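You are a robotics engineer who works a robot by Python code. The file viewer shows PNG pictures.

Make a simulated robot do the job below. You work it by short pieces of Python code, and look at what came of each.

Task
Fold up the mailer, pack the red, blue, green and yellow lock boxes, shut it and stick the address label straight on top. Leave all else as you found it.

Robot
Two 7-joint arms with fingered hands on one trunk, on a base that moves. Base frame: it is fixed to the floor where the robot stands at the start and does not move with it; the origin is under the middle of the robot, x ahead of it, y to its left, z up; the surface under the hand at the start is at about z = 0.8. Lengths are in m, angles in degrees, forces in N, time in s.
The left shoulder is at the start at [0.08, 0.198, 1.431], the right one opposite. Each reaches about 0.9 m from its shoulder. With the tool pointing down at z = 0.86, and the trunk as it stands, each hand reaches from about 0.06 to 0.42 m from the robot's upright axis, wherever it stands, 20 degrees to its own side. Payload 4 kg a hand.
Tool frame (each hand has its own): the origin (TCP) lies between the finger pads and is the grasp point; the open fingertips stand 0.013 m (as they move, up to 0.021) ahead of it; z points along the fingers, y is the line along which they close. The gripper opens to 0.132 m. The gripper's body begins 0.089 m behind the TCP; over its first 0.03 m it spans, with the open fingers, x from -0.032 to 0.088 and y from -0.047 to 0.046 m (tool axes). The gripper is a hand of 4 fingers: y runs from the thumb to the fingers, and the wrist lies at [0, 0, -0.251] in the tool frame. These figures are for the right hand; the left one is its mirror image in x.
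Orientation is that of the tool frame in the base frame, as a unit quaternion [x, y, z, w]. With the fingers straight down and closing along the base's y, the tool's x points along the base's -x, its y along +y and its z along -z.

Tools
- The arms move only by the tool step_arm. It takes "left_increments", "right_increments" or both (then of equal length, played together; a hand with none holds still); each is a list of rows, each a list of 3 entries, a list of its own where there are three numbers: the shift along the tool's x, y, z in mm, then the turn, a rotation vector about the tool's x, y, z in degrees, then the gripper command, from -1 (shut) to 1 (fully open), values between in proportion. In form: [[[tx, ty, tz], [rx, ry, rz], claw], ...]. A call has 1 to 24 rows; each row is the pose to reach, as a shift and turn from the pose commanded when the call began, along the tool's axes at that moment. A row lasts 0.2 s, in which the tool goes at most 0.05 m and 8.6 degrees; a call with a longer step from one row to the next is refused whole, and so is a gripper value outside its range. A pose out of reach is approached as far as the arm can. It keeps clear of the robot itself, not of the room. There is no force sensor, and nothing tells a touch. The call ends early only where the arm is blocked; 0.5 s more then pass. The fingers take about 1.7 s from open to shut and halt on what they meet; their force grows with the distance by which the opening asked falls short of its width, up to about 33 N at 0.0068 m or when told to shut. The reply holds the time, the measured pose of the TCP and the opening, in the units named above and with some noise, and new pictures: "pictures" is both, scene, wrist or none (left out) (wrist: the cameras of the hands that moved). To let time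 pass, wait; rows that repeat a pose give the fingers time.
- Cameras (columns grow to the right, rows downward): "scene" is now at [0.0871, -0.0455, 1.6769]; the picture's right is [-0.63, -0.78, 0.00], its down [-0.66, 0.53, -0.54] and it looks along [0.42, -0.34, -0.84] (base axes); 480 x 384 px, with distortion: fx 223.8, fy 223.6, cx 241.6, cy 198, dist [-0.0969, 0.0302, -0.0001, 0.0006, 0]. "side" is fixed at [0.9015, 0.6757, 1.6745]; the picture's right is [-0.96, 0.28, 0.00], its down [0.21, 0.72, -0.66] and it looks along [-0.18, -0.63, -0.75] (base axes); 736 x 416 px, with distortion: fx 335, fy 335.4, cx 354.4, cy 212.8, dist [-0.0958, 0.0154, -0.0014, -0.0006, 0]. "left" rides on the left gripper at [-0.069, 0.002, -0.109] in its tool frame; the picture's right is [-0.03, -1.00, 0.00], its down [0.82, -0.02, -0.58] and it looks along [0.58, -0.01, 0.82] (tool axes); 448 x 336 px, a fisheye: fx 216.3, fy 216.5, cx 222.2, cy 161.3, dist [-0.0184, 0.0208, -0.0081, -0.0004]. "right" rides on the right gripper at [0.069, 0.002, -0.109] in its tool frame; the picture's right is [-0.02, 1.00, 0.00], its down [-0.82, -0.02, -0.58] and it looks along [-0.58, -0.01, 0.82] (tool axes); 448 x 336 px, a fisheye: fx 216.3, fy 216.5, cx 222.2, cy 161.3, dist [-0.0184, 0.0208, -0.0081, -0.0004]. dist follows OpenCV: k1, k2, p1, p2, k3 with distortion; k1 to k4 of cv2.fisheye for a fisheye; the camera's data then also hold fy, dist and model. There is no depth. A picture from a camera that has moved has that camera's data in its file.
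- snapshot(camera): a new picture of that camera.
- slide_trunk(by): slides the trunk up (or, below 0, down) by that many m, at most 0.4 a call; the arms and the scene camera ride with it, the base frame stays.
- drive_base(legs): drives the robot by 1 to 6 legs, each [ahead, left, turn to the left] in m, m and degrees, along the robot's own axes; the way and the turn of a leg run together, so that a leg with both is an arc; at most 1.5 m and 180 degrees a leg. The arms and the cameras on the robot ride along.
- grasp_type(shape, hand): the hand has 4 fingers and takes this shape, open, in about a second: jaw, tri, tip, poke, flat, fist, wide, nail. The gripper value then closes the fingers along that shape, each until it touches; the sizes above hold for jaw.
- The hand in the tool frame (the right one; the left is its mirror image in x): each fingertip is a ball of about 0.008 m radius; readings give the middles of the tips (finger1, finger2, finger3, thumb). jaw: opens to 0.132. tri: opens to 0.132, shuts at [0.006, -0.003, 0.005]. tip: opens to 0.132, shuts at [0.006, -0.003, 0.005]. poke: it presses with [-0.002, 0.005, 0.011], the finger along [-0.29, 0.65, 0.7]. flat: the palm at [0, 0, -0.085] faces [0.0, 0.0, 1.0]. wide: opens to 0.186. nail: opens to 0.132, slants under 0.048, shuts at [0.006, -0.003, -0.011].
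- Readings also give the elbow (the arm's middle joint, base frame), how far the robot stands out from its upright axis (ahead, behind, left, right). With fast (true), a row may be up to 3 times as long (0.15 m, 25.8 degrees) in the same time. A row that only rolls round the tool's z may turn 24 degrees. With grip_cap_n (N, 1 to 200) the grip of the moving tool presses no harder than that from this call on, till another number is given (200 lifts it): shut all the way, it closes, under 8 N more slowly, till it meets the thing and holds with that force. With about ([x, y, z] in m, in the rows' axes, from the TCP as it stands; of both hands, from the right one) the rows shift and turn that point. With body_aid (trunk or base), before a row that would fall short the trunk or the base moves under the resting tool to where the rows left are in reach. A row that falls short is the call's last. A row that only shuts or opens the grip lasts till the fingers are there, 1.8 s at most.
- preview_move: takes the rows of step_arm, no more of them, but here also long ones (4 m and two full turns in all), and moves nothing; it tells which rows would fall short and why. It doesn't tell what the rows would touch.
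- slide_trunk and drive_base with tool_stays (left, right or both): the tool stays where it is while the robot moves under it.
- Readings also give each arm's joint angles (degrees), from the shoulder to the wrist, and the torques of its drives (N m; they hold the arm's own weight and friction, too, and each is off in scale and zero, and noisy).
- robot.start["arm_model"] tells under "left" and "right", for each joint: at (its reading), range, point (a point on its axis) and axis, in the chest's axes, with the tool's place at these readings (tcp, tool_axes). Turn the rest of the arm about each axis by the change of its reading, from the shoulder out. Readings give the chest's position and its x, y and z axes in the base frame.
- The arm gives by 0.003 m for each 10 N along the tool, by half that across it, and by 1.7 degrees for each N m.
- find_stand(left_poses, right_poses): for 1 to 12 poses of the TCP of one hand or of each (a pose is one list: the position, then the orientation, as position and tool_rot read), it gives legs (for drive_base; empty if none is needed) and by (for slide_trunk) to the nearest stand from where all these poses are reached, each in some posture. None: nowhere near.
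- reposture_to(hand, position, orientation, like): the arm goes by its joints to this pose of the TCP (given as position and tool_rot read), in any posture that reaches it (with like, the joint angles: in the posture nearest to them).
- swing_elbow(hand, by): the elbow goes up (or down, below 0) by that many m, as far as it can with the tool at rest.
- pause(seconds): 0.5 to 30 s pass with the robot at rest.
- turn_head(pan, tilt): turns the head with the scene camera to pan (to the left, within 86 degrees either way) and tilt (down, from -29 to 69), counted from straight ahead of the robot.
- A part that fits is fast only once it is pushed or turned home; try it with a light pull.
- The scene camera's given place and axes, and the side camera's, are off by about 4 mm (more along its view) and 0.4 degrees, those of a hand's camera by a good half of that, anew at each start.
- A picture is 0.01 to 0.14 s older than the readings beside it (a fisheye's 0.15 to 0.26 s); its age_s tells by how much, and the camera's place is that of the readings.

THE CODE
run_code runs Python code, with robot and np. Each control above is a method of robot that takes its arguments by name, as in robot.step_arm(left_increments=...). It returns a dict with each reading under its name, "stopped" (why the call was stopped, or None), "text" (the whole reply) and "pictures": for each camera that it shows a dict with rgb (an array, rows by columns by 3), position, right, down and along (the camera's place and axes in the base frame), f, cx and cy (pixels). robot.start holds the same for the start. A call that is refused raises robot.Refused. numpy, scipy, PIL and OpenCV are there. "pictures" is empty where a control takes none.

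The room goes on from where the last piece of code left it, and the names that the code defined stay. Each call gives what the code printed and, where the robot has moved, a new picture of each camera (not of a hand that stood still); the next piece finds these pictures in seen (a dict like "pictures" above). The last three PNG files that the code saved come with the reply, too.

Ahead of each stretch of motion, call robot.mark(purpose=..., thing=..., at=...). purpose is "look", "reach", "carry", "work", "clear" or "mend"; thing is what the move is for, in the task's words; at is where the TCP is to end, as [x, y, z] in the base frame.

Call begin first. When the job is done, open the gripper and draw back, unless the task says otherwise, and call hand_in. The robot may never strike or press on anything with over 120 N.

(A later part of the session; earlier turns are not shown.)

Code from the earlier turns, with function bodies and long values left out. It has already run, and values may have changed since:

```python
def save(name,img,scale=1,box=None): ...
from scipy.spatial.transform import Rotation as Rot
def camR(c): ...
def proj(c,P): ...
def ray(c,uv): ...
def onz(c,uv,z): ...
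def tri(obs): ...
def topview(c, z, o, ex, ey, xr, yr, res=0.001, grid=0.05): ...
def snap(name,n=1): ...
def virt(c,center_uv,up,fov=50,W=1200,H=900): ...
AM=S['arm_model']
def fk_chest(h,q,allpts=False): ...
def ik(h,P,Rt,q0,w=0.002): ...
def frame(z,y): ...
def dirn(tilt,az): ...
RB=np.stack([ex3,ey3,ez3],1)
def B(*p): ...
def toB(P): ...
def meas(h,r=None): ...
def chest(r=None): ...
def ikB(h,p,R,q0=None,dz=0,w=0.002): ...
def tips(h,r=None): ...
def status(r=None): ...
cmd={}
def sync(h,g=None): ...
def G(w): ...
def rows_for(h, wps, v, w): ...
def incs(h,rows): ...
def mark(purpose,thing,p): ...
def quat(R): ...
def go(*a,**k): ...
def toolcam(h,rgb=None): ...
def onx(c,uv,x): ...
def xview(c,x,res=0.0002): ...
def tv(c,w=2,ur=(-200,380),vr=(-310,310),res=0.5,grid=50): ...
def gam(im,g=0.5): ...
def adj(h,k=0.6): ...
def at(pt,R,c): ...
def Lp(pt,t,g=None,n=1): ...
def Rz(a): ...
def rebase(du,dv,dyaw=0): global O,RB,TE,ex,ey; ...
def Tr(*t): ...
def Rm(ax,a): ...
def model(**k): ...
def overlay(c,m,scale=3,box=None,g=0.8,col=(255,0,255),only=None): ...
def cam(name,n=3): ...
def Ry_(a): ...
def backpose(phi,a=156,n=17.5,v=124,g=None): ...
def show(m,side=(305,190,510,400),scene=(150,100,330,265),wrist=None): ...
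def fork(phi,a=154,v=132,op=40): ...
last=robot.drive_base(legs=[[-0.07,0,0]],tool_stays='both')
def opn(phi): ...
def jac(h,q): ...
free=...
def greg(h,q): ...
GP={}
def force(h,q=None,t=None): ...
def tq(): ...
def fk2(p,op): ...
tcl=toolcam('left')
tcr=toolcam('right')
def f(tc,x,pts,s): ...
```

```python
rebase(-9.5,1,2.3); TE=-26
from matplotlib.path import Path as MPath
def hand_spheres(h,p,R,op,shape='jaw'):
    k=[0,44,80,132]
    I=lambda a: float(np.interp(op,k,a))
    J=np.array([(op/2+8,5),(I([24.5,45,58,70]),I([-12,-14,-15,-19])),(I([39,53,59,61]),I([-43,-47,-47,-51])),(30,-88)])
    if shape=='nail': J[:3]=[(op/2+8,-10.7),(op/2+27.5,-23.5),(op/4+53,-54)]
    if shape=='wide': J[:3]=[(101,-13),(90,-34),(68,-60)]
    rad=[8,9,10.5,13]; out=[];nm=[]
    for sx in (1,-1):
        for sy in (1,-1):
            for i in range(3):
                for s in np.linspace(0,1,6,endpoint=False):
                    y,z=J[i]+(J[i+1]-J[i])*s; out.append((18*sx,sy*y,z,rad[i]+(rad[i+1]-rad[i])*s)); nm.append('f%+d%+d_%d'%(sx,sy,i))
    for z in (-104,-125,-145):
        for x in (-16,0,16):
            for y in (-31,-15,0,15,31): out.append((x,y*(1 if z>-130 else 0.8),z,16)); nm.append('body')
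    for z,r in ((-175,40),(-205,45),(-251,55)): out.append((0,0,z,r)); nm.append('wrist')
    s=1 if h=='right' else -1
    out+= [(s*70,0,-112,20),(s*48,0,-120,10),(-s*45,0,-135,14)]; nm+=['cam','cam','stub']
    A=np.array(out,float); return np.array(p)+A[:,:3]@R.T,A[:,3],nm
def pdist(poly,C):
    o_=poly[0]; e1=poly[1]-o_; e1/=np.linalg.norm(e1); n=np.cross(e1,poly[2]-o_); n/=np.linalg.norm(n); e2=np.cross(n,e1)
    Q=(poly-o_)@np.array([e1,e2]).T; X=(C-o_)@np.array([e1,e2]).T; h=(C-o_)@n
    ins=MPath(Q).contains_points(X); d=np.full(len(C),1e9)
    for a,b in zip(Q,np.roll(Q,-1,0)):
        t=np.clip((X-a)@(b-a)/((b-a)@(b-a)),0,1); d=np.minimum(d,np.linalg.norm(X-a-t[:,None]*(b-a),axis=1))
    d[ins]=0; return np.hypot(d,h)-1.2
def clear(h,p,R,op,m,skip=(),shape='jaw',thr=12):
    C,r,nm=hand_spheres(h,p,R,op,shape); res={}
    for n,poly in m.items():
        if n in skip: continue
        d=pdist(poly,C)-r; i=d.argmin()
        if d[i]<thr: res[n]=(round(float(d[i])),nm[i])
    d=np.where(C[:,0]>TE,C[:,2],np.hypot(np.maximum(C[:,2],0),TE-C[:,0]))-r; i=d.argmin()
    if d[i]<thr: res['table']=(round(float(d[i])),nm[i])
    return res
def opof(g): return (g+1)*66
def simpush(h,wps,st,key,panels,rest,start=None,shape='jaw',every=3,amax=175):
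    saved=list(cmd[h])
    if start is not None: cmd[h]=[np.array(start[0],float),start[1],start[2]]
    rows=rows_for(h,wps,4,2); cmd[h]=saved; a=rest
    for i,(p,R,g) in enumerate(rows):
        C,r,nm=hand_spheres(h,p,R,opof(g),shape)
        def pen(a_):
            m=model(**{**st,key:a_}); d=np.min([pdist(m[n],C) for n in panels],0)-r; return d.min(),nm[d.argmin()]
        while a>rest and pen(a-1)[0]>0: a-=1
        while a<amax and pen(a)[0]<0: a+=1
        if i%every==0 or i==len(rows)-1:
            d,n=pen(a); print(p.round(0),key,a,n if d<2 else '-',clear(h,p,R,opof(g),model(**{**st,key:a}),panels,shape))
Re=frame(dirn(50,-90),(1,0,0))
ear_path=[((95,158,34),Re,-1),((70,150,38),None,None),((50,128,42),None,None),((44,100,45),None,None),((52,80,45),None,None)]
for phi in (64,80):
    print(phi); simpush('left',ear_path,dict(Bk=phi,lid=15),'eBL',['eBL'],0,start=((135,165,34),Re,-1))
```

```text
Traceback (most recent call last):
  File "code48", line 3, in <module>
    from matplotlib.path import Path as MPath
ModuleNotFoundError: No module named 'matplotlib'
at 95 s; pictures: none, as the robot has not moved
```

```python
def hand_spheres(h,p,R,op,shape='jaw'):
    k=[0,44,80,132]
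    I=lambda a: float(np.interp(op,k,a))
    J=np.array([(op/2+8,5),(I([24.5,45,58,70]),I([-12,-14,-15,-19])),(I([39,53,59,61]),I([-43,-47,-47,-51])),(30,-88)])
    if shape=='nail': J[:3]=[(op/2+8,-10.7),(op/2+27.5,-23.5),(op/4+53,-54)]
    if shape=='wide': J[:3]=[(101,-13),(90,-34),(68,-60)]
    rad=[8,9,10.5,13]; out=[];nm=[]
    for sx in (1,-1):
        for sy in (1,-1):
            for i in range(3):
                for s in np.linspace(0,1,6,endpoint=False):
                    y,z=J[i]+(J[i+1]-J[i])*s; out.append((18*sx,sy*y,z,rad[i]+(rad[i+1]-rad[i])*s)); nm.append('f%+d%+d_%d'%(sx,sy,i))
    for z in (-104,-125,-145):
        for x in (-16,0,16):
            for y in (-31,-15,0,15,31): out.append((x,y*(1 if z>-130 else 0.8),z,16)); nm.append('body')
    for z,r in ((-175,40),(-205,45),(-251,55)): out.append((0,0,z,r)); nm.append('wrist')
    s=1 if h=='right' else -1
    out+= [(s*70,0,-112,20),(s*48,0,-120,10),(-s*45,0,-135,14)]; nm+=['cam','cam','stub']
    A=np.array(out,float); return np.array(p)+A[:,:3]@R.T,A[:,3],nm
def pdist(poly,C):
    o_=poly[0]; e1=poly[1]-o_; e1=e1/np.linalg.norm(e1); n=np.cross(e1,poly[2]-o_); n/=np.linalg.norm(n); e2=np.cross(n,e1)
    Q=(poly-o_)@np.array([e1,e2]).T; X=(C-o_)@np.array([e1,e2]).T; h=(C-o_)@n
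    ins=np.ones(len(C),bool); d=np.full(len(C),1e9)
    for a,b in zip(Q,np.roll(Q,-1,0)):
        e=b-a; t=np.clip((X-a)@e/(e@e),0,1); d=np.minimum(d,np.linalg.norm(X-a-t[:,None]*e,axis=1))
        ins&=(e[0]*(X[:,1]-a[1])-e[1]*(X[:,0]-a[0]))>=0
    d[ins]=0; return np.hypot(d,h)-1.2
def clear(h,p,R,op,m,skip=(),shape='jaw',thr=12):
    C,r,nm=hand_spheres(h,p,R,op,shape); res={}
    for n,poly in m.items():
        if n in skip: continue
        d=pdist(poly,C)-r; i=d.argmin()
        if d[i]<thr: res[n]=(round(float(d[i])),nm[i])
    d=np.where(C[:,0]>TE,C[:,2],np.hypot(np.maximum(C[:,2],0),TE-C[:,0]))-r; i=d.argmin()
    if d[i]<thr: res['table']=(round(float(d[i])),nm[i])
    return res
def opof(g): return (g+1)*66
def simpush(h,wps,st,key,panels,rest,start=None,shape='jaw',every=3,amax=175):
    saved=list(cmd[h])
    if start is not None: cmd[h]=[np.array(start[0],float),start[1],start[2]]
    rows=rows_for(h,[w_[:3] for w_ in wps],4,2); cmd[h]=saved; a=rest
    for i,(p,R,g) in enumerate(rows):
        C,r,nm=hand_spheres(h,p,R,opof(g),shape)
        def pen(a_):
            m=model(**{**st,key:a_}); d=np.min([pdist(m[n],C) for n in panels],0)-r; return d.min(),nm[d.argmin()]
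        while a>rest and pen(a-1)[0]>0: a-=1
        while a<amax and pen(a)[0]<0: a+=1
        if i%every==0 or i==len(rows)-1:
            d,n=pen(a); print(p.round(0),key,a,n if d<2 else '-',clear(h,p,R,opof(g),model(**{**st,key:a}),panels,shape))
print(TE,cmd['left'][0])
Re=frame(dirn(50,-90),(1,0,0))
ear_path=[((95,158,34),Re,-1),((70,150,38),None,None),((50,128,42),None,None),((44,100,45),None,None),((52,80,45),None,None)]
for phi in (64,80):
    print(phi); simpush('left',ear_path,dict(Bk=phi,lid=15),'eBL',['eBL'],0,start=((135,165,34),Re,-1))
```

```text
-26 [134.3672 118.5614 145.6432]
64
[131. 164.  34.] eBL 8 f-1-1_1 {'table': (9, 'f+1+1_0')}
[120. 162.  34.] eBL 23 f-1-1_1 {'table': (9, 'f+1+1_0')}
[110. 161.  34.] eBL 34 f-1-1_1 {'table': (9, 'f+1+1_0')}
[ 99. 159.  34.] eBL 43 f-1-1_1 {'table': (9, 'f+1+1_0')}
[ 88. 156.  35.] eBL 52 f-1-1_1 {'sL': (8, 'f+1-1_0'), 'table': (10, 'f+1+1_0')}
[ 77. 152.  37.] eBL 63 f-1-1_0 {'sL': (9, 'f+1-1_0'), 'table': (12, 'f+1+1_0')}
[ 68. 147.  38.] eBL 76 f-1-1_0 {'sL': (11, 'f+1-1_0')}
[ 60. 139.  40.] eBL 89 f-1-1_0 {}
[ 52. 131.  42.] eBL 103 f-1+1_0 {}
[ 48. 121.  43.] eBL 115 f-1+1_0 {'fL': (11, 'f-1+1_2')}
[ 46. 110.  44.] eBL 126 f-1+1_0 {'fL': (12, 'f-1+1_2')}
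[ 44. 100.  45.] eBL 134 f-1+1_0 {}
[48. 90. 45.] eBL 146 f-1+1_1 {'back': (7, 'f+1+1_1'), 'lid': (11, 'f-1+1_2'), 'fL': (10, 'f-1+1_2')}
[52. 80. 45.] eBL 163 f+1+1_1 {'back': (1, 'f+1+1_1'), 'lid': (6, 'f-1+1_2'), 'fL': (6, 'f-1+1_2')}
80
[131. 164.  34.] eBL 0 - {'table': (9, 'f+1+1_0')}
[120. 162.  34.] eBL 5 f-1-1_1 {'table': (9, 'f+1+1_0')}
[110. 161.  34.] eBL 17 f-1-1_1 {'table': (9, 'f+1+1_0')}
[ 99. 159.  34.] eBL 29 f-1-1_1 {'table': (9, 'f+1+1_0')}
[ 88. 156.  35.] eBL 41 f-1-1_1 {'sL': (8, 'f+1-1_0'), 'table': (10, 'f+1+1_0')}
[ 77. 152.  37.] eBL 54 f-1-1_1 {'fL': (9, 'cam'), 'sL': (9, 'f+1-1_0'), 'table': (12, 'f+1+1_0')}
[ 68. 147.  38.] eBL 70 f-1-1_0 {'back': (11, 'f-1+1_0'), 'fL': (6, 'cam'), 'sL': (11, 'f+1-1_0')}
[ 60. 139.  40.] eBL 89 f-1-1_0 {'back': (8, 'f-1+1_0'), 'fL': (3, 'cam')}
[ 52. 131.  42.] eBL 110 f-1+1_0 {'back': (7, 'f-1+1_0'), 'fL': (5, 'cam')}
[ 48. 121.  43.] eBL 126 f-1+1_0 {'back': (3, 'f-1+1_1'), 'lid': (10, 'f-1+1_1'), 'fL': (0, 'f-1+1_1')}
[ 46. 110.  44.] eBL 151 f-1+1_1 {'back': (1, 'f-1+1_1'), 'lid': (5, 'f-1+1_1'), 'fL': (-8, 'f-1+1_2')}
[ 44. 100.  45.] eBL 159 f-1+1_1 {'back': (2, 'f-1+1_1'), 'lid': (0, 'f-1+1_1'), 'fL': (-10, 'f-1+1_2')}
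[48. 90. 45.] eBL 175 f+1+1_1 {'back': (-4, 'f+1+1_1'), 'lid': (-8, 'f-1+1_1'), 'fL': (-14, 'body')}
[52. 80. 45.] eBL 175 f+1+1_1 {'back': (-10, 'f+1+1_1'), 'lid': (-10, 'f-1+1_1'), 'fL': (-16, 'body')}
at 95 s; pictures: none, as the robot has not moved
```

```python
Re=frame(dirn(47,-80),(1,0,0)); Re2=frame(dirn(50,-88),(1,0,0))
st=dict(Bk=66,lid=14)
ear_path=[((150,200,60),Re,-1),((148,172,34),Re,-1),((95,160,34),None,None),((70,150,38),Re2,None),((49,128,42),None,None),((40,104,45),None,None)]
for w_ in ear_path: print(w_[0],ikB('left',w_[0],Re))
simpush('left',ear_path[1:],st,'eBL',['eBL'],0,start=ear_path[0])
Rc=frame(dirn(25,90),(0,1,0))
print(ikB('right',(18,0,24),Rc),clear('right',(18,0,24.6),Rc,30,model(F=135,**st),thr=25))
def handgap(a,b):
    C,r,n=hand_spheres('left',*a);C2,r2,n2=hand_spheres('right',*b)
    d=np.linalg.norm(C[:,None]-C2[None],axis=2)-r[:,None]-r2[None]; i,j=np.unravel_index(d.argmin(),d.shape); return round(d[i,j]),n[i],n2[j]
print(handgap(((40,104,45),Re2,0),((18,0,24.6),Rc,30)))
p0,R0,g0=cmd['left']
out=[(p0-R0[:,2]*30+[-4,25,15],None,None),((150,235,110),frame(dirn(55,-80),(1,0,-0.3)),-0.8,3)]
def sweep(h,wps,m,shape='jaw',thr=8,skip=()):
    for p,R,g in rows_for(h,[w_[:3] for w_ in wps],10,5):
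        c=clear(h,p,R,opof(g),m,skip,shape,thr)
        if c: print(h,p.round(0),c)
sweep('left',out+ear_path[:2],model(**st))
wr=[(cmd['right'][0]+[0,0,22],None,None,2),((12,-150,62),frame(dirn(28,90),(1,1,0)),G(50)),((18,-20,50),Rc,G(30)),((18,0,32),None,None)]
sweep('right',wr,model(**st))
```

```text
(150, 200, 60) (array([  19.6745,   19.3683,   35.2929,   35.4578,   86.1714, -117.5338,   27.6295]), np.float64(7.751914204921914e-05), np.float64(1.3789699879245168e-05))
(148, 172, 34) (array([  16.7406,   18.1829,   33.2791,   35.5986,   82.9358, -111.3435,   24.1217]), np.float64(8.615333491638538e-05), np.float64(1.4482555766787563e-05))
(95, 160, 34) (array([  16.954 ,    1.4243,   43.7748,   46.4991,   85.6608, -116.1926,   29.9189]), np.float64(3.514434380730132e-05), np.float64(1.8252860985698563e-05))
(70, 150, 38) (array([  16.511 ,   -5.9385,   47.615 ,   52.2363,   86.7907, -117.9652,   32.823 ]), np.float64(3.0938437556788986e-05), np.float64(2.2748692587963003e-05))
(49, 128, 42) (array([  14.2143,  -12.3851,   50.1994,   57.9762,   86.5552, -117.3692,   35.4399]), np.float64(3.728580791904585e-05), np.float64(2.7285538787308606e-05))
(40, 104, 45) (array([  11.0334,  -15.5184,   51.1391,   61.2319,   85.159 , -115.01  ,   37.0965]), np.float64(4.288290920590658e-05), np.float64(3.0359088774049654e-05))
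[150. 197.  57.] eBL 0 - {}
[149. 189.  50.] eBL 0 - {}
[149. 180.  42.] eBL 0 - {}
[148. 172.  34.] eBL 0 - {'table': (9, 'f+1-1_0')}
[137. 169.  34.] eBL 3 f-1-1_1 {'table': (9, 'f+1-1_0')}
[125. 167.  34.] eBL 19 f-1-1_1 {'table': (9, 'f+1-1_0')}
[114. 164.  34.] eBL 32 f-1-1_1 {'table': (9, 'f+1-1_0')}
[103. 162.  34.] eBL 42 f-1-1_1 {'table': (9, 'f+1-1_0')}
[ 91. 159.  35.] eBL 50 f-1-1_1 {'sL': (10, 'f+1-1_0'), 'table': (9, 'f+1-1_0')}
[ 81. 154.  36.] eBL 59 f-1-1_1 {'sL': (8, 'f+1-1_0'), 'table': (11, 'f+1-1_0')}
[ 70. 150.  38.] eBL 70 f-1-1_0 {'sL': (10, 'f+1-1_0')}
[ 62. 142.  40.] eBL 85 f-1-1_0 {'sL': (12, 'f+1-1_0')}
[ 54. 134.  41.] eBL 99 f-1+1_0 {}
[ 48. 125.  42.] eBL 111 f-1+1_0 {}
[ 44. 114.  44.] eBL 121 f-1+1_0 {}
[ 40. 104.  45.] eBL 129 f-1+1_0 {}
(array([ -10.9758,  -11.0205,   53.7253,   58.0688,   64.9245, -118.3765,  -37.5099]), np.float64(6.0156746234601725e-05), np.float64(3.682233162098653e-05)) {'base': (0, 'f+1-1_0'), 'front': (15, 'f+1-1_2'), 'table': (2, 'f+1-1_0')}
(42, 'f-1-1_0', 'f-1+1_1')
left [133. 127. 150.] {'lid': (-1, 'f-1-1_0'), 'fL': (-2, 'f-1-1_0')}
left [132. 136. 155.] {'lid': (7, 'f-1-1_0'), 'fL': (0, 'f-1-1_0')}
left [130. 145. 159.] {'fL': (2, 'f-1-1_0')}
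left [129. 153. 164.] {'fL': (4, 'f-1-1_0')}
left [128. 162. 168.] {'fL': (6, 'f-1-1_0')}
left [129. 177. 167.] {'fL': (4, 'f-1-1_0')}
left [131. 184. 160.] {'fL': (-1, 'f-1-1_0')}
left [134. 190. 154.] {'fL': (0, 'f-1-1_0')}
left [136. 196. 148.] {'fL': (6, 'f-1-1_0')}
right [  15. -228.   26.] {'iR': (2, 'f-1-1_0'), 'table': (5, 'f-1+1_0')}
right [18.  0. 32.] {'base': (7, 'f+1-1_0')}
at 95 s; pictures: none, as the robot has not moved
```

```python
out=[(p0+[-18,12,4],None,None,2),(p0+[-18,85,8],None,None),((140,255,115),frame(dirn(55,-80),(1,0,-0.3)),-0.6,3),((150,205,62),Re,-1,3),((148,174,35),Re,-1,2)]
sweep('left',out,model(**st),thr=5)
mark('reach','mailer back left ear',(148,174,35))
go(left=out,right=wr); adj('left',0.5); adj('right',0.6)
go(right=[((18,0,19.5),None,None,4)]);tq()
show(model(**st),wrist='left',side=(330,190,550,400),scene=(150,90,330,255))
```

```text
left [128. 123. 147.] {'lid': (2, 'f-1-1_0'), 'fL': (2, 'f-1-1_0')}
left cmd [148. 174.  35.] err [ 1.6  2.6 -0.8] [-0.1  0.2 -0.2] w 0.0 q [17.4, 17.8, 33.7, 36.3, 83.7, -112.7, 24.8]
right cmd [18.  0. 32.] err [ 2.   3.8 -1.2] [-0.2  0.1 -0.3] w 0.0306 q [-11.7, -10.7, 52.3, 61.4, 66.1, -120.9, -34.4]
right cmd [18.   0.  19.5] err [ 2.2 -1.3  4.5] [-0.1 -0.1 -0.1] w 0.03 q [-11.3, -10.5, 51.3, 61.3, 65.3, -119.8, -35.7]
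F left [-0.7  0.3  0.7] [ 0.05 -0.04  0.02]  F right [-0.5 -3.1  8.4] [-0.01 -0.14 -0.03]
at 100 s; pictures: scene, right, left, side, a.png, b.png, c.png
```

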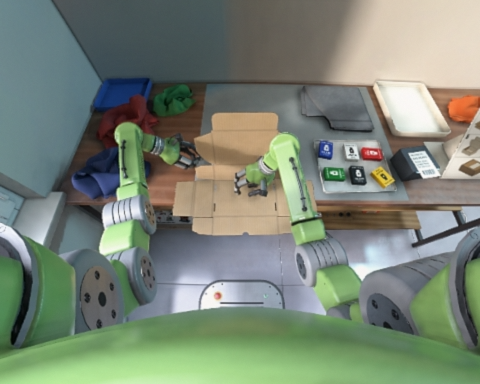

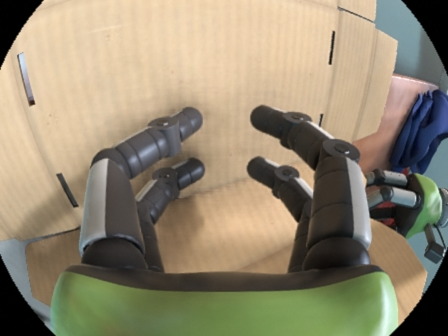

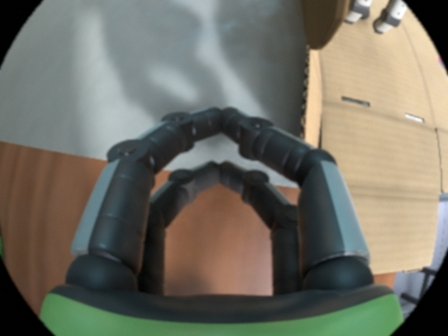

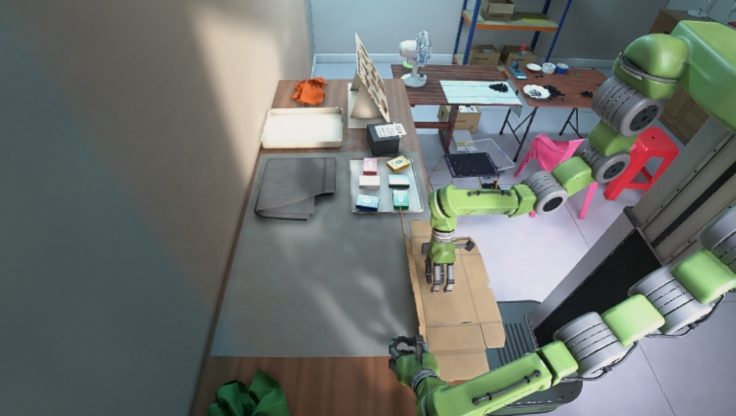

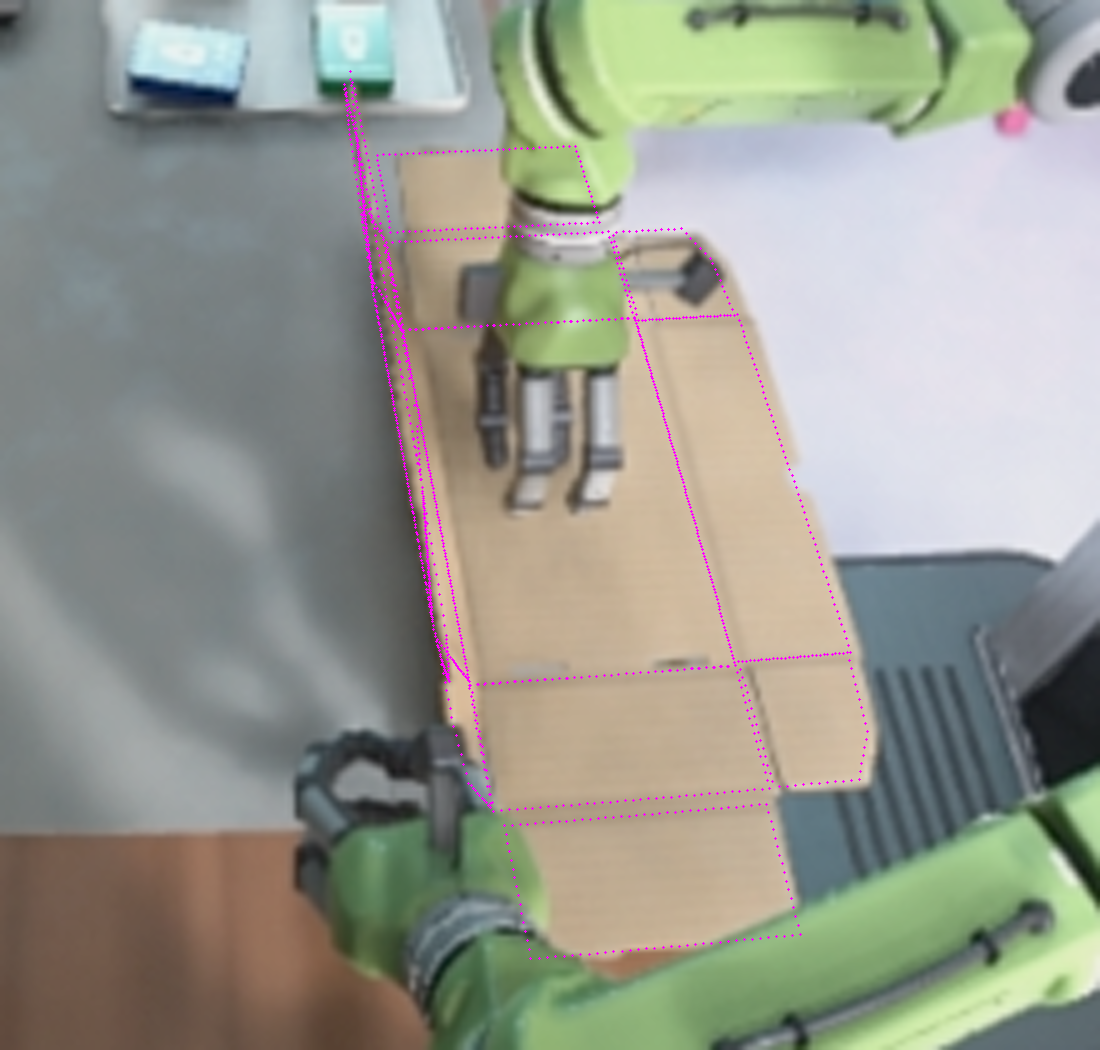

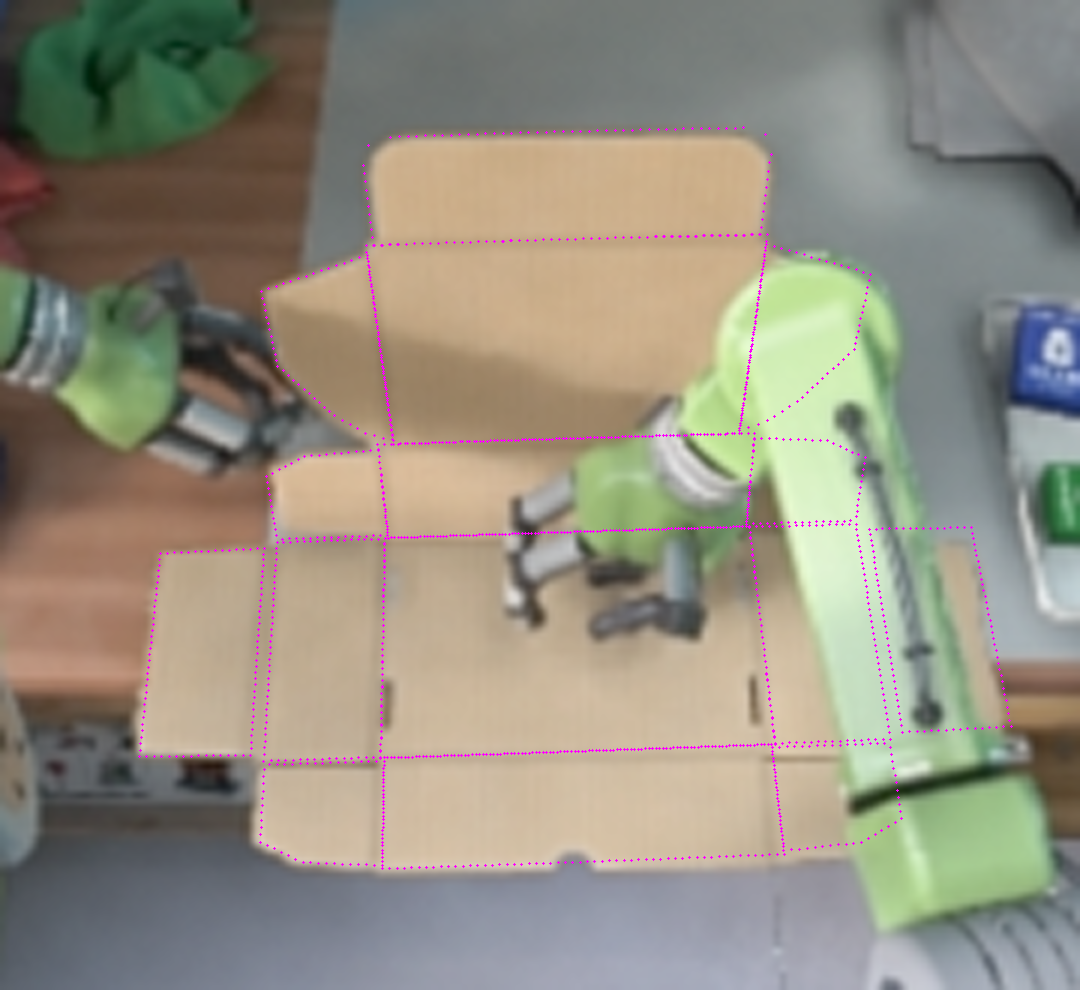

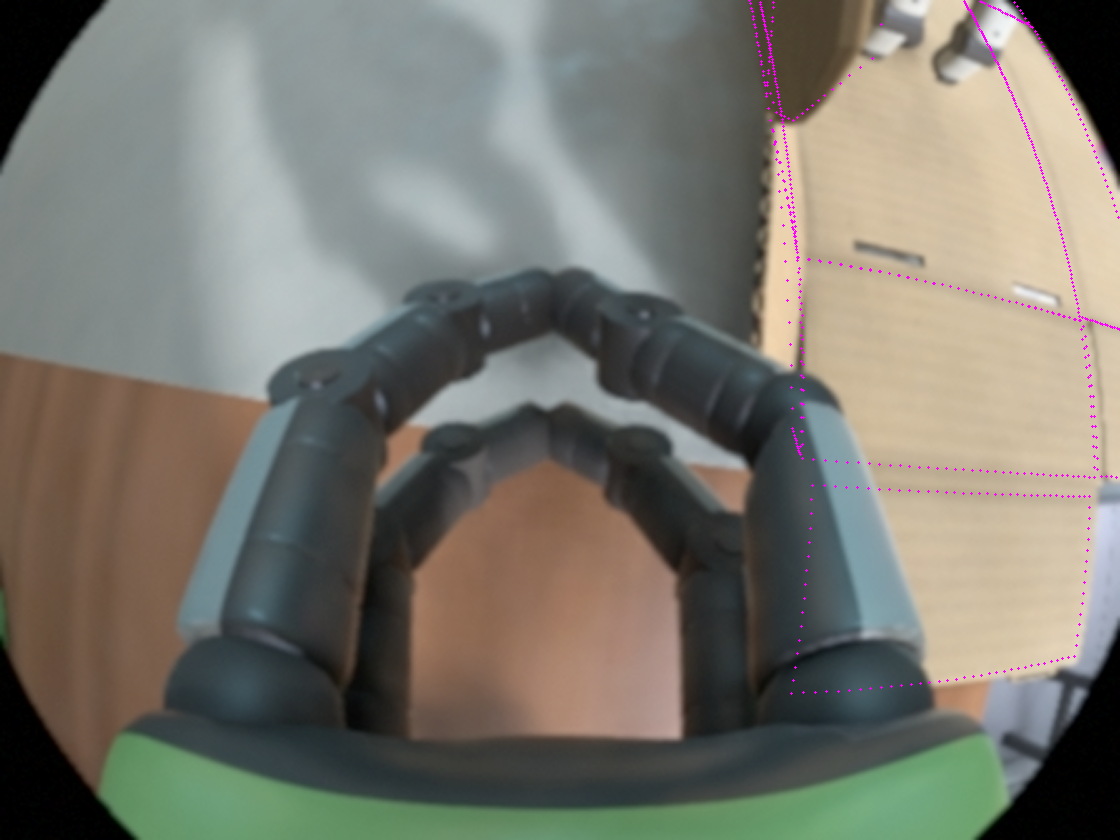

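```python
cR=cam('right')
save('a.png',tv(cR,2.5,(-100,100),(-150,150),0.3,20))
```

```text
at 100 s; pictures: a.png
```

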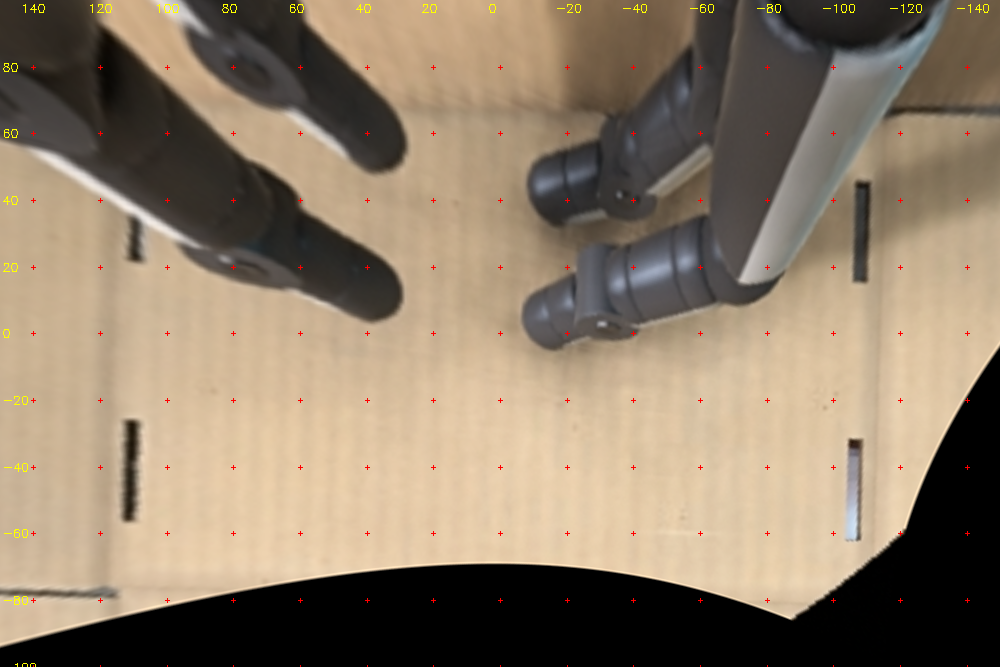

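```python
rebase(-5.1,1.2,-1.6); TE=-21
mark('work','fold in the mailer back left ear',(40,102,45))
go(right=[(cmd['right'][0]+[0,0,-1.7],None,None,2)],left=[((120,166,34),Re,-1),((95,160,34),None,None),((70,150,38),Re2,None),((49,128,42),None,None),((40,103,45),None,None)],v=13);tq()
show(model(Bk=66,lid=14,eBL=130),wrist='right',side=(330,190,550,400),scene=(150,90,330,255))
```

```text
left cmd [ 40. 103.  45.] err [-0.3 -1.  -0.4] [-0.  -0.1  0.1] w 0.0 q [12.1, -10.2, 52.8, 50.2, 92.5, -122.8, 37.3]
right cmd [23.1 -0.6 17.8] err [ 0.9 -0.4  7.5] [-0.2 -0.2 -0.4] w 0.0307 q [-11.3, -10.2, 51.3, 61.1, 65.3, -119.8, -35.5]
F left [-1.1  0.9  1. ] [-0.03 -0.11  0.07]  F right [-2.   0.7 14.3] [-0.14 -0.05 -0.15]
at 104 s; pictures: scene, left, side, a.png, b.png, c.png
```

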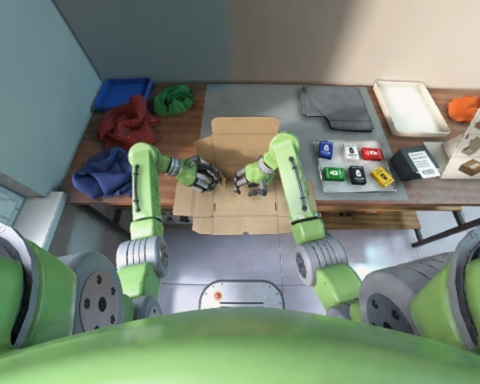

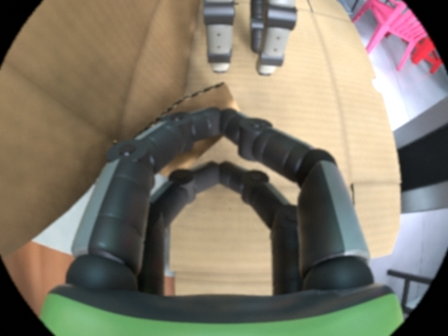

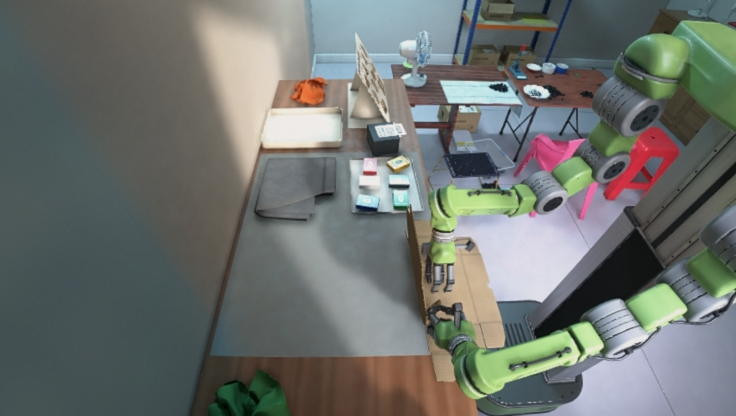

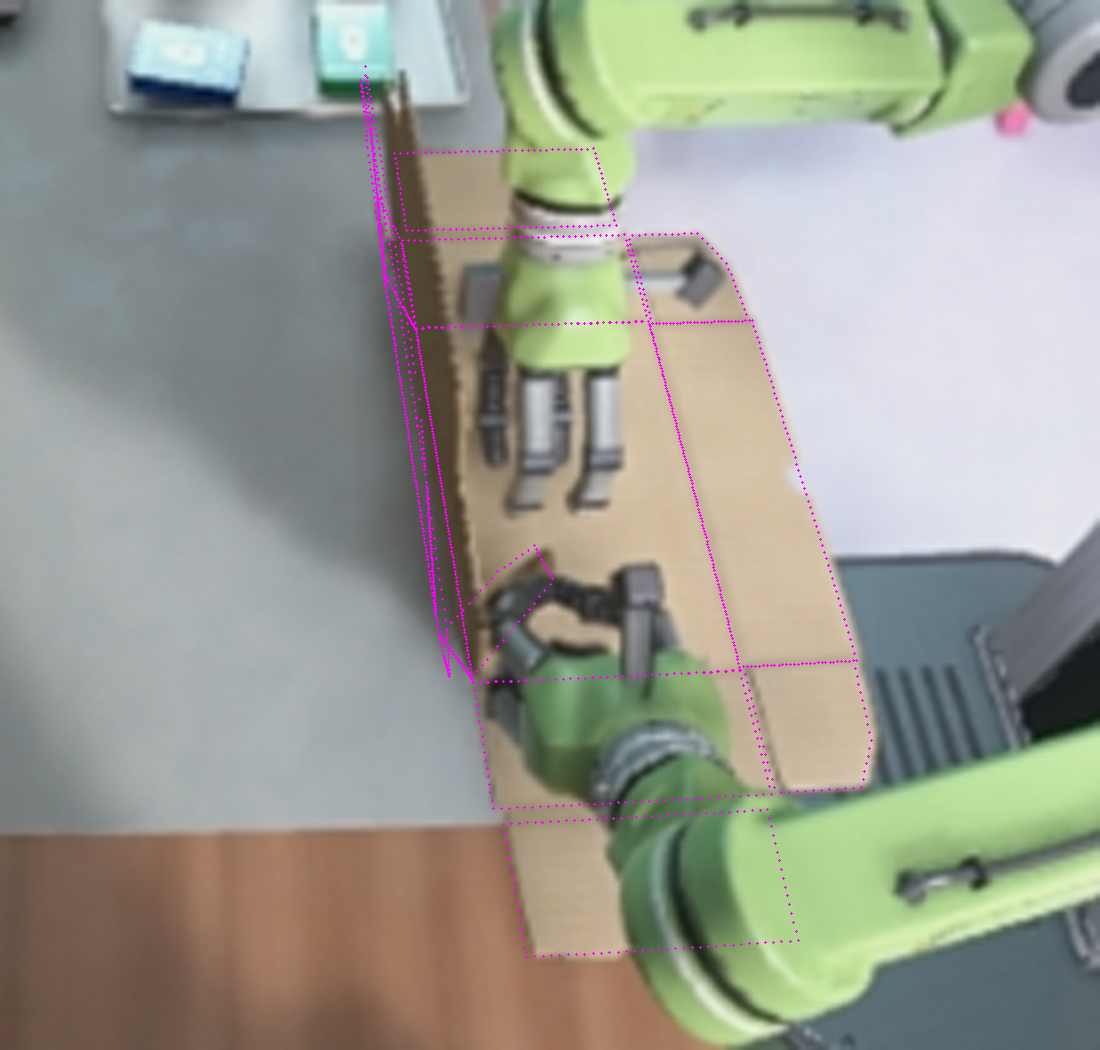

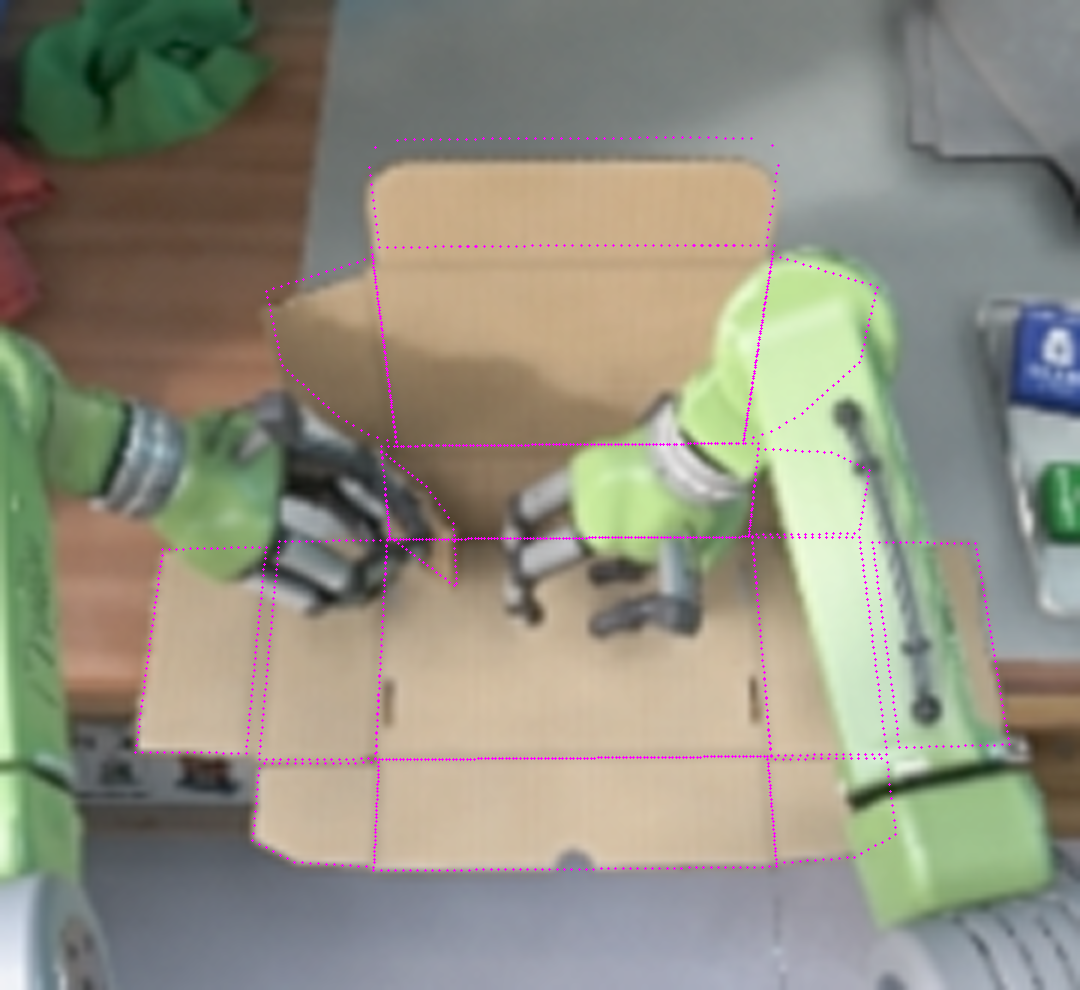

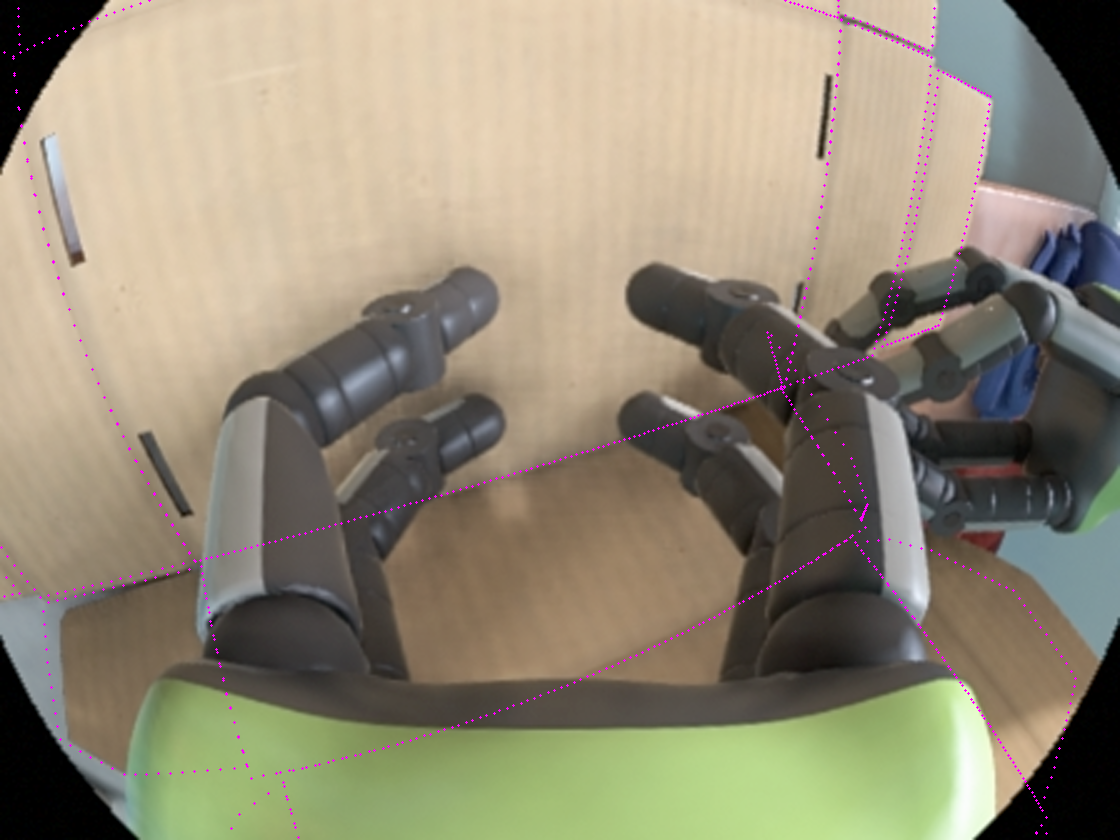

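```python
MIR=np.diag([1.,-1,1])
def mR(R): return None if R is None else MIR@R@np.diag([-1.,1,1])
def mir(wps): return [((None if w_[0] is None else MIR@np.array(w_[0],float)),mR(w_[1]))+tuple(w_[2:]) for w_ in wps]
RcL=mR(frame(dirn(25,90),(0,1,0))); print(RcL)
go(left=[((40,94,45),None,None,2),((25,112,58),None,None,2),((8,125,80),frame(dirn(42,-90),(1,-0.4,0)),None,2)])
st=dict(Bk=66,lid=14,eBL=66)
wl=[((8,125,80),None,None,3),((14,70,75),frame(dirn(30,-90),(0.4,-1,0)),G(30),6),((22,5,50),RcL,G(30),4),((22,0,32),None,None,2)]
wr=[(cmd['right'][0]+[0,0,14],None,None,3)]+mir([((18,60,65),frame(dirn(28,-90),(0.25,-1,0)),G(30),2),((25,215,80),frame(dirn(40,-85),(1,-0.3,0)),-1,6),((115,245,75),Re,-1,3),((150,205,62),Re,-1,2),((148,174,35),Re,-1,2)])
sweep('left',wl,model(**st),thr=6);sweep('right',wr,model(**st),thr=6)
def gaps(wl,wr,v=40,w=8):
    a=rows_for('left',wl,v,w) if wl else [tuple(cmd['left'])];b=rows_for('right',wr,v,w) if wr else [tuple(cmd['right'])];n=max(len(a),len(b));a+=[a[-1]]*(n-len(a));b+=[b[-1]]*(n-len(b))
    print('hand gaps',[handgap((x[0],x[1],opof(x[2])),(y[0],y[1],opof(y[2])))[0] for x,y in zip(a,b)])
gaps(wl,wr)
go(left=wl,right=wr,preview=True)
show(model(**st),wrist='left',side=(330,190,550,400),scene=(150,90,330,255))
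```

```text
[[ 1.     -0.      0.    ]
 [ 0.     -0.9063 -0.4226]
 [ 0.      0.4226 -0.9063]]
left cmd [  8. 125.  80.] err [-0.6 -1.5  1.2] [ 0.4 -0.4  0.1] w 0.0 q [12.4, -19.4, 62.8, 59.2, 94.2, -136.2, 34.2]
left [  8. 125.  80.] {'eBL': (-2, 'f+1+1_0')}
left [  9. 120.  80.] {'eBL': (2, 'f+1+1_0')}
right [23. -1. 25.] {'base': (0, 'f-1-1_0'), 'table': (3, 'f-1-1_0')}
hand gaps [65, 65, 64, 73, 82, 93, 104, 115, 127, 139, 143, 147, 152, 157, 166, 177, 194, 182, 172, 157, 143]
21 rows; every row is in reach
left fingertips at the last pose, as now bent (base frame): [[0.517, 0.288, 0.829], [0.552, 0.279, 0.831], [0.554, 0.286, 0.826], [0.519, 0.296, 0.827]]
right fingertips at the last pose, as now bent (base frame): [[0.64, 0.096, 0.847], [0.633, 0.072, 0.82], [0.591, 0.087, 0.816], [0.598, 0.111, 0.843]]
at 105 s; pictures: scene, left, side, a.png, b.png, c.png
```

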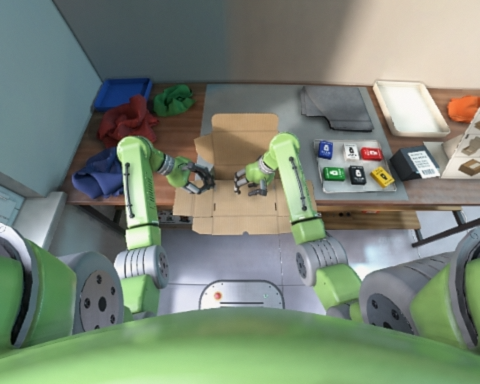

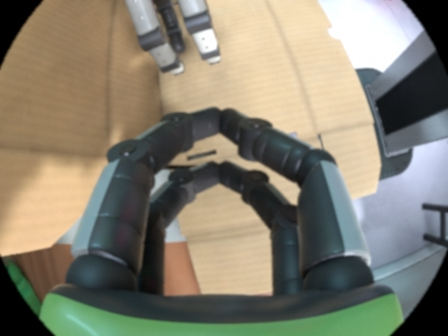

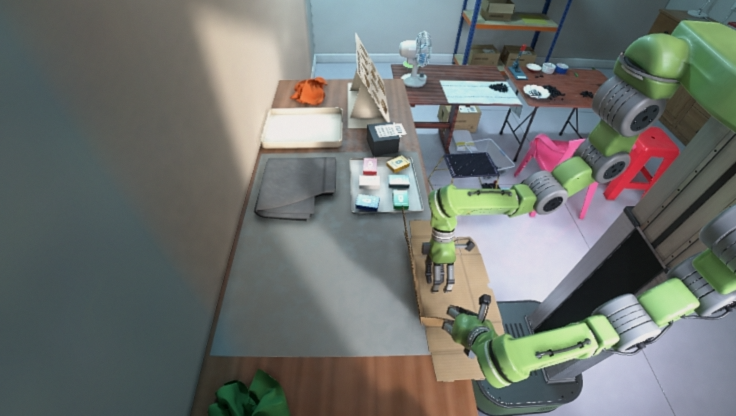

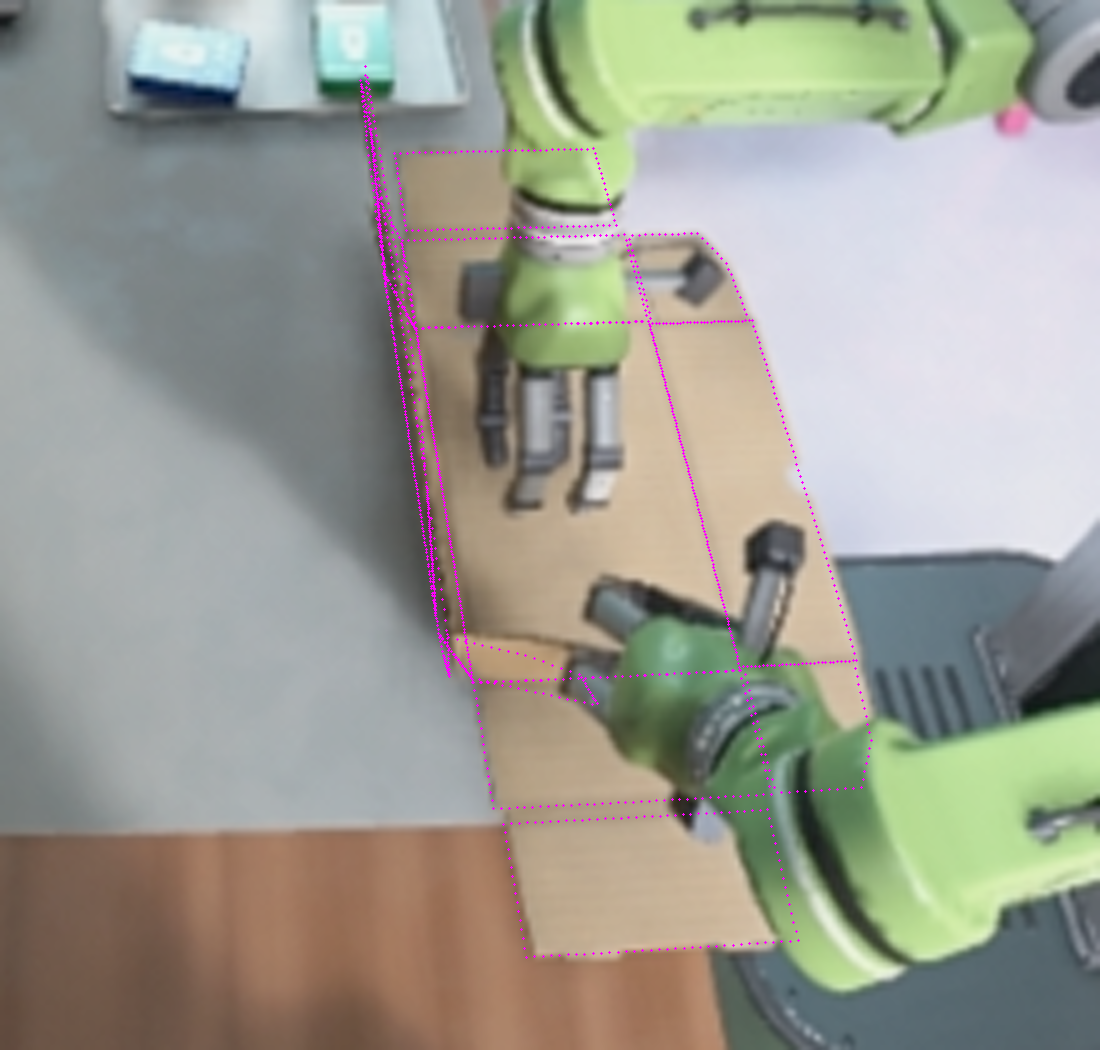

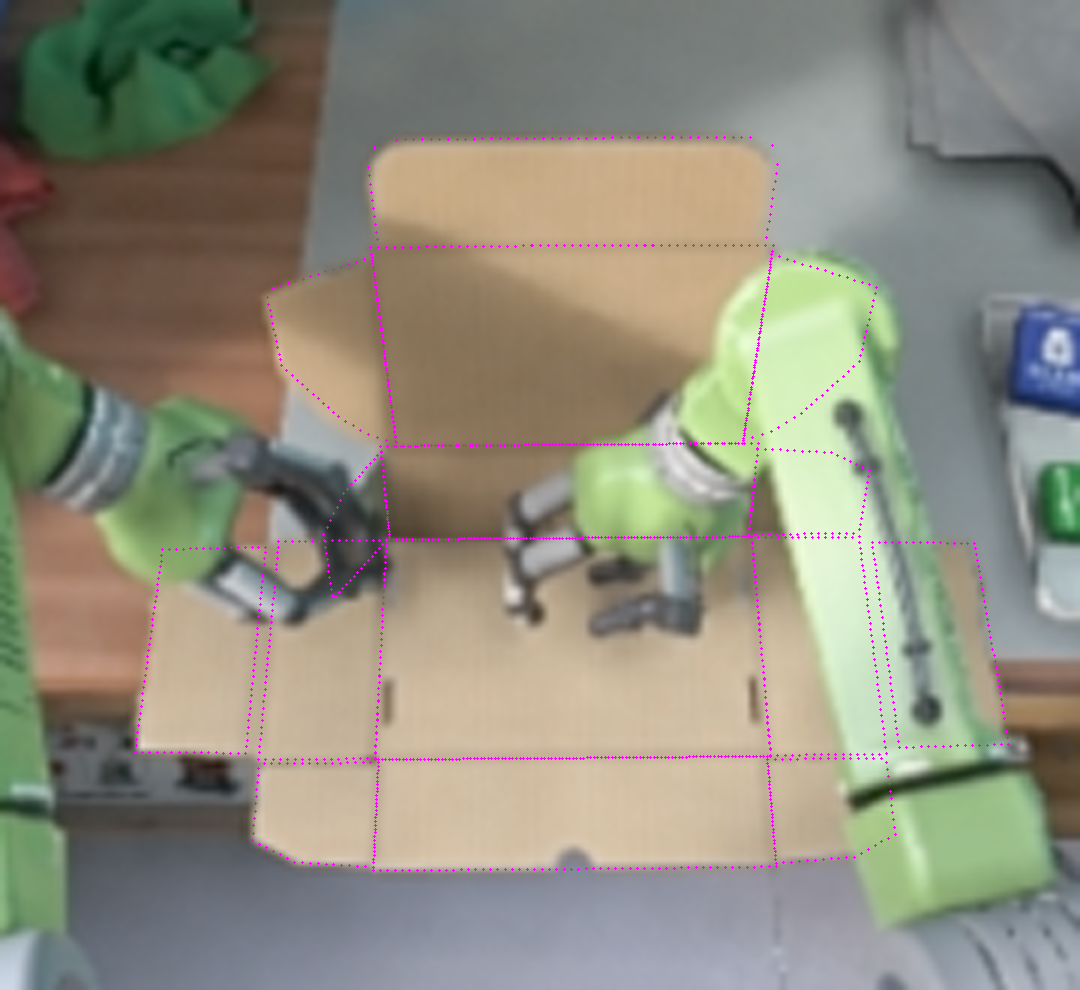

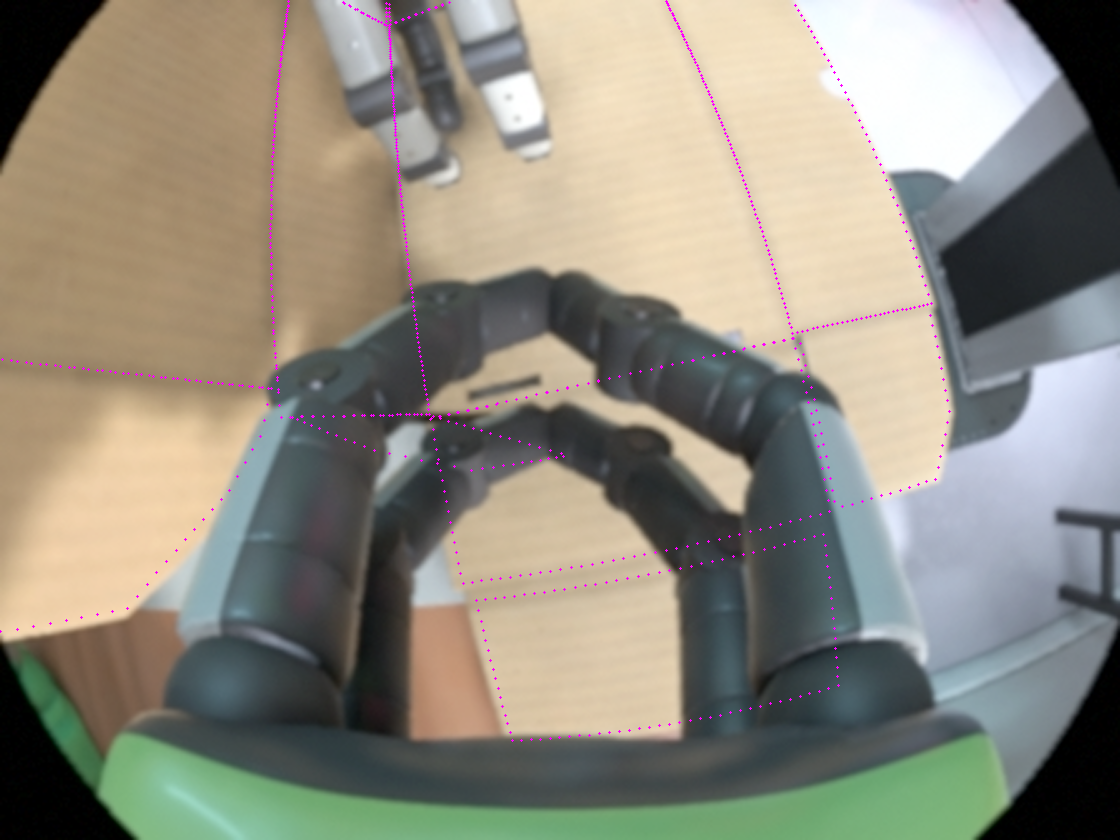

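```python
wl=[((-4,122,90),None,None,3),((6,62,80),frame(dirn(30,-90),(0.4,-1,0)),G(30),6),((22,5,50),RcL,G(30),4),((22,0,32),None,None,2)]
sweep('left',wl,model(Bk=66,lid=14,eBL=75),thr=4)
mark('reach','mailer back right ear',(148,-174,35))
go(left=wl,right=wr); adj('left',0.6); adj('right',0.6)
go(left=[((22,0,17.8),None,None,4)]);tq()
cL_=cam('left'); save('c.png',tv(cL_,2.5,(-100,100),(-150,150),0.3,20))
show(model(Bk=66,lid=14,eBL=72),side=(330,190,550,400),scene=(150,90,330,255))
```

```text
left [  2. 124.  85.] {'eBL': (2, 'f+1+1_0')}
left cmd [22.  0. 32.] err [ 0.1 -0.7  0.1] [ 0.3 -0.2  0.2] w 0.0296 q [-14.5, -7.2, 42.9, 71.0, 66.3, -122.4, -27.2]
right cmd [ 148. -174.   35.] err [ 0.4 -2.4 -0.6] [ 0.2 -0.2 -0.1] w 0.0 q [18.8, 21.6, 39.4, 21.0, 82.6, -111.1, 16.8]
left cmd [22.   0.  17.8] err [-0.6  1.3  6.6] [ 0.5 -0.   0.1] w 0.0292 q [-14.3, -6.5, 41.5, 70.3, 65.0, -120.7, -29.0]
F left [-3.4  4.4 11.4] [-0.02 -0.18  0.09]  F right [-1.2  0.4 -2.7] [ 0.32 -0.11 -0.14]
at 112 s; pictures: scene, right, left, side, c.png, a.png, b.png
```

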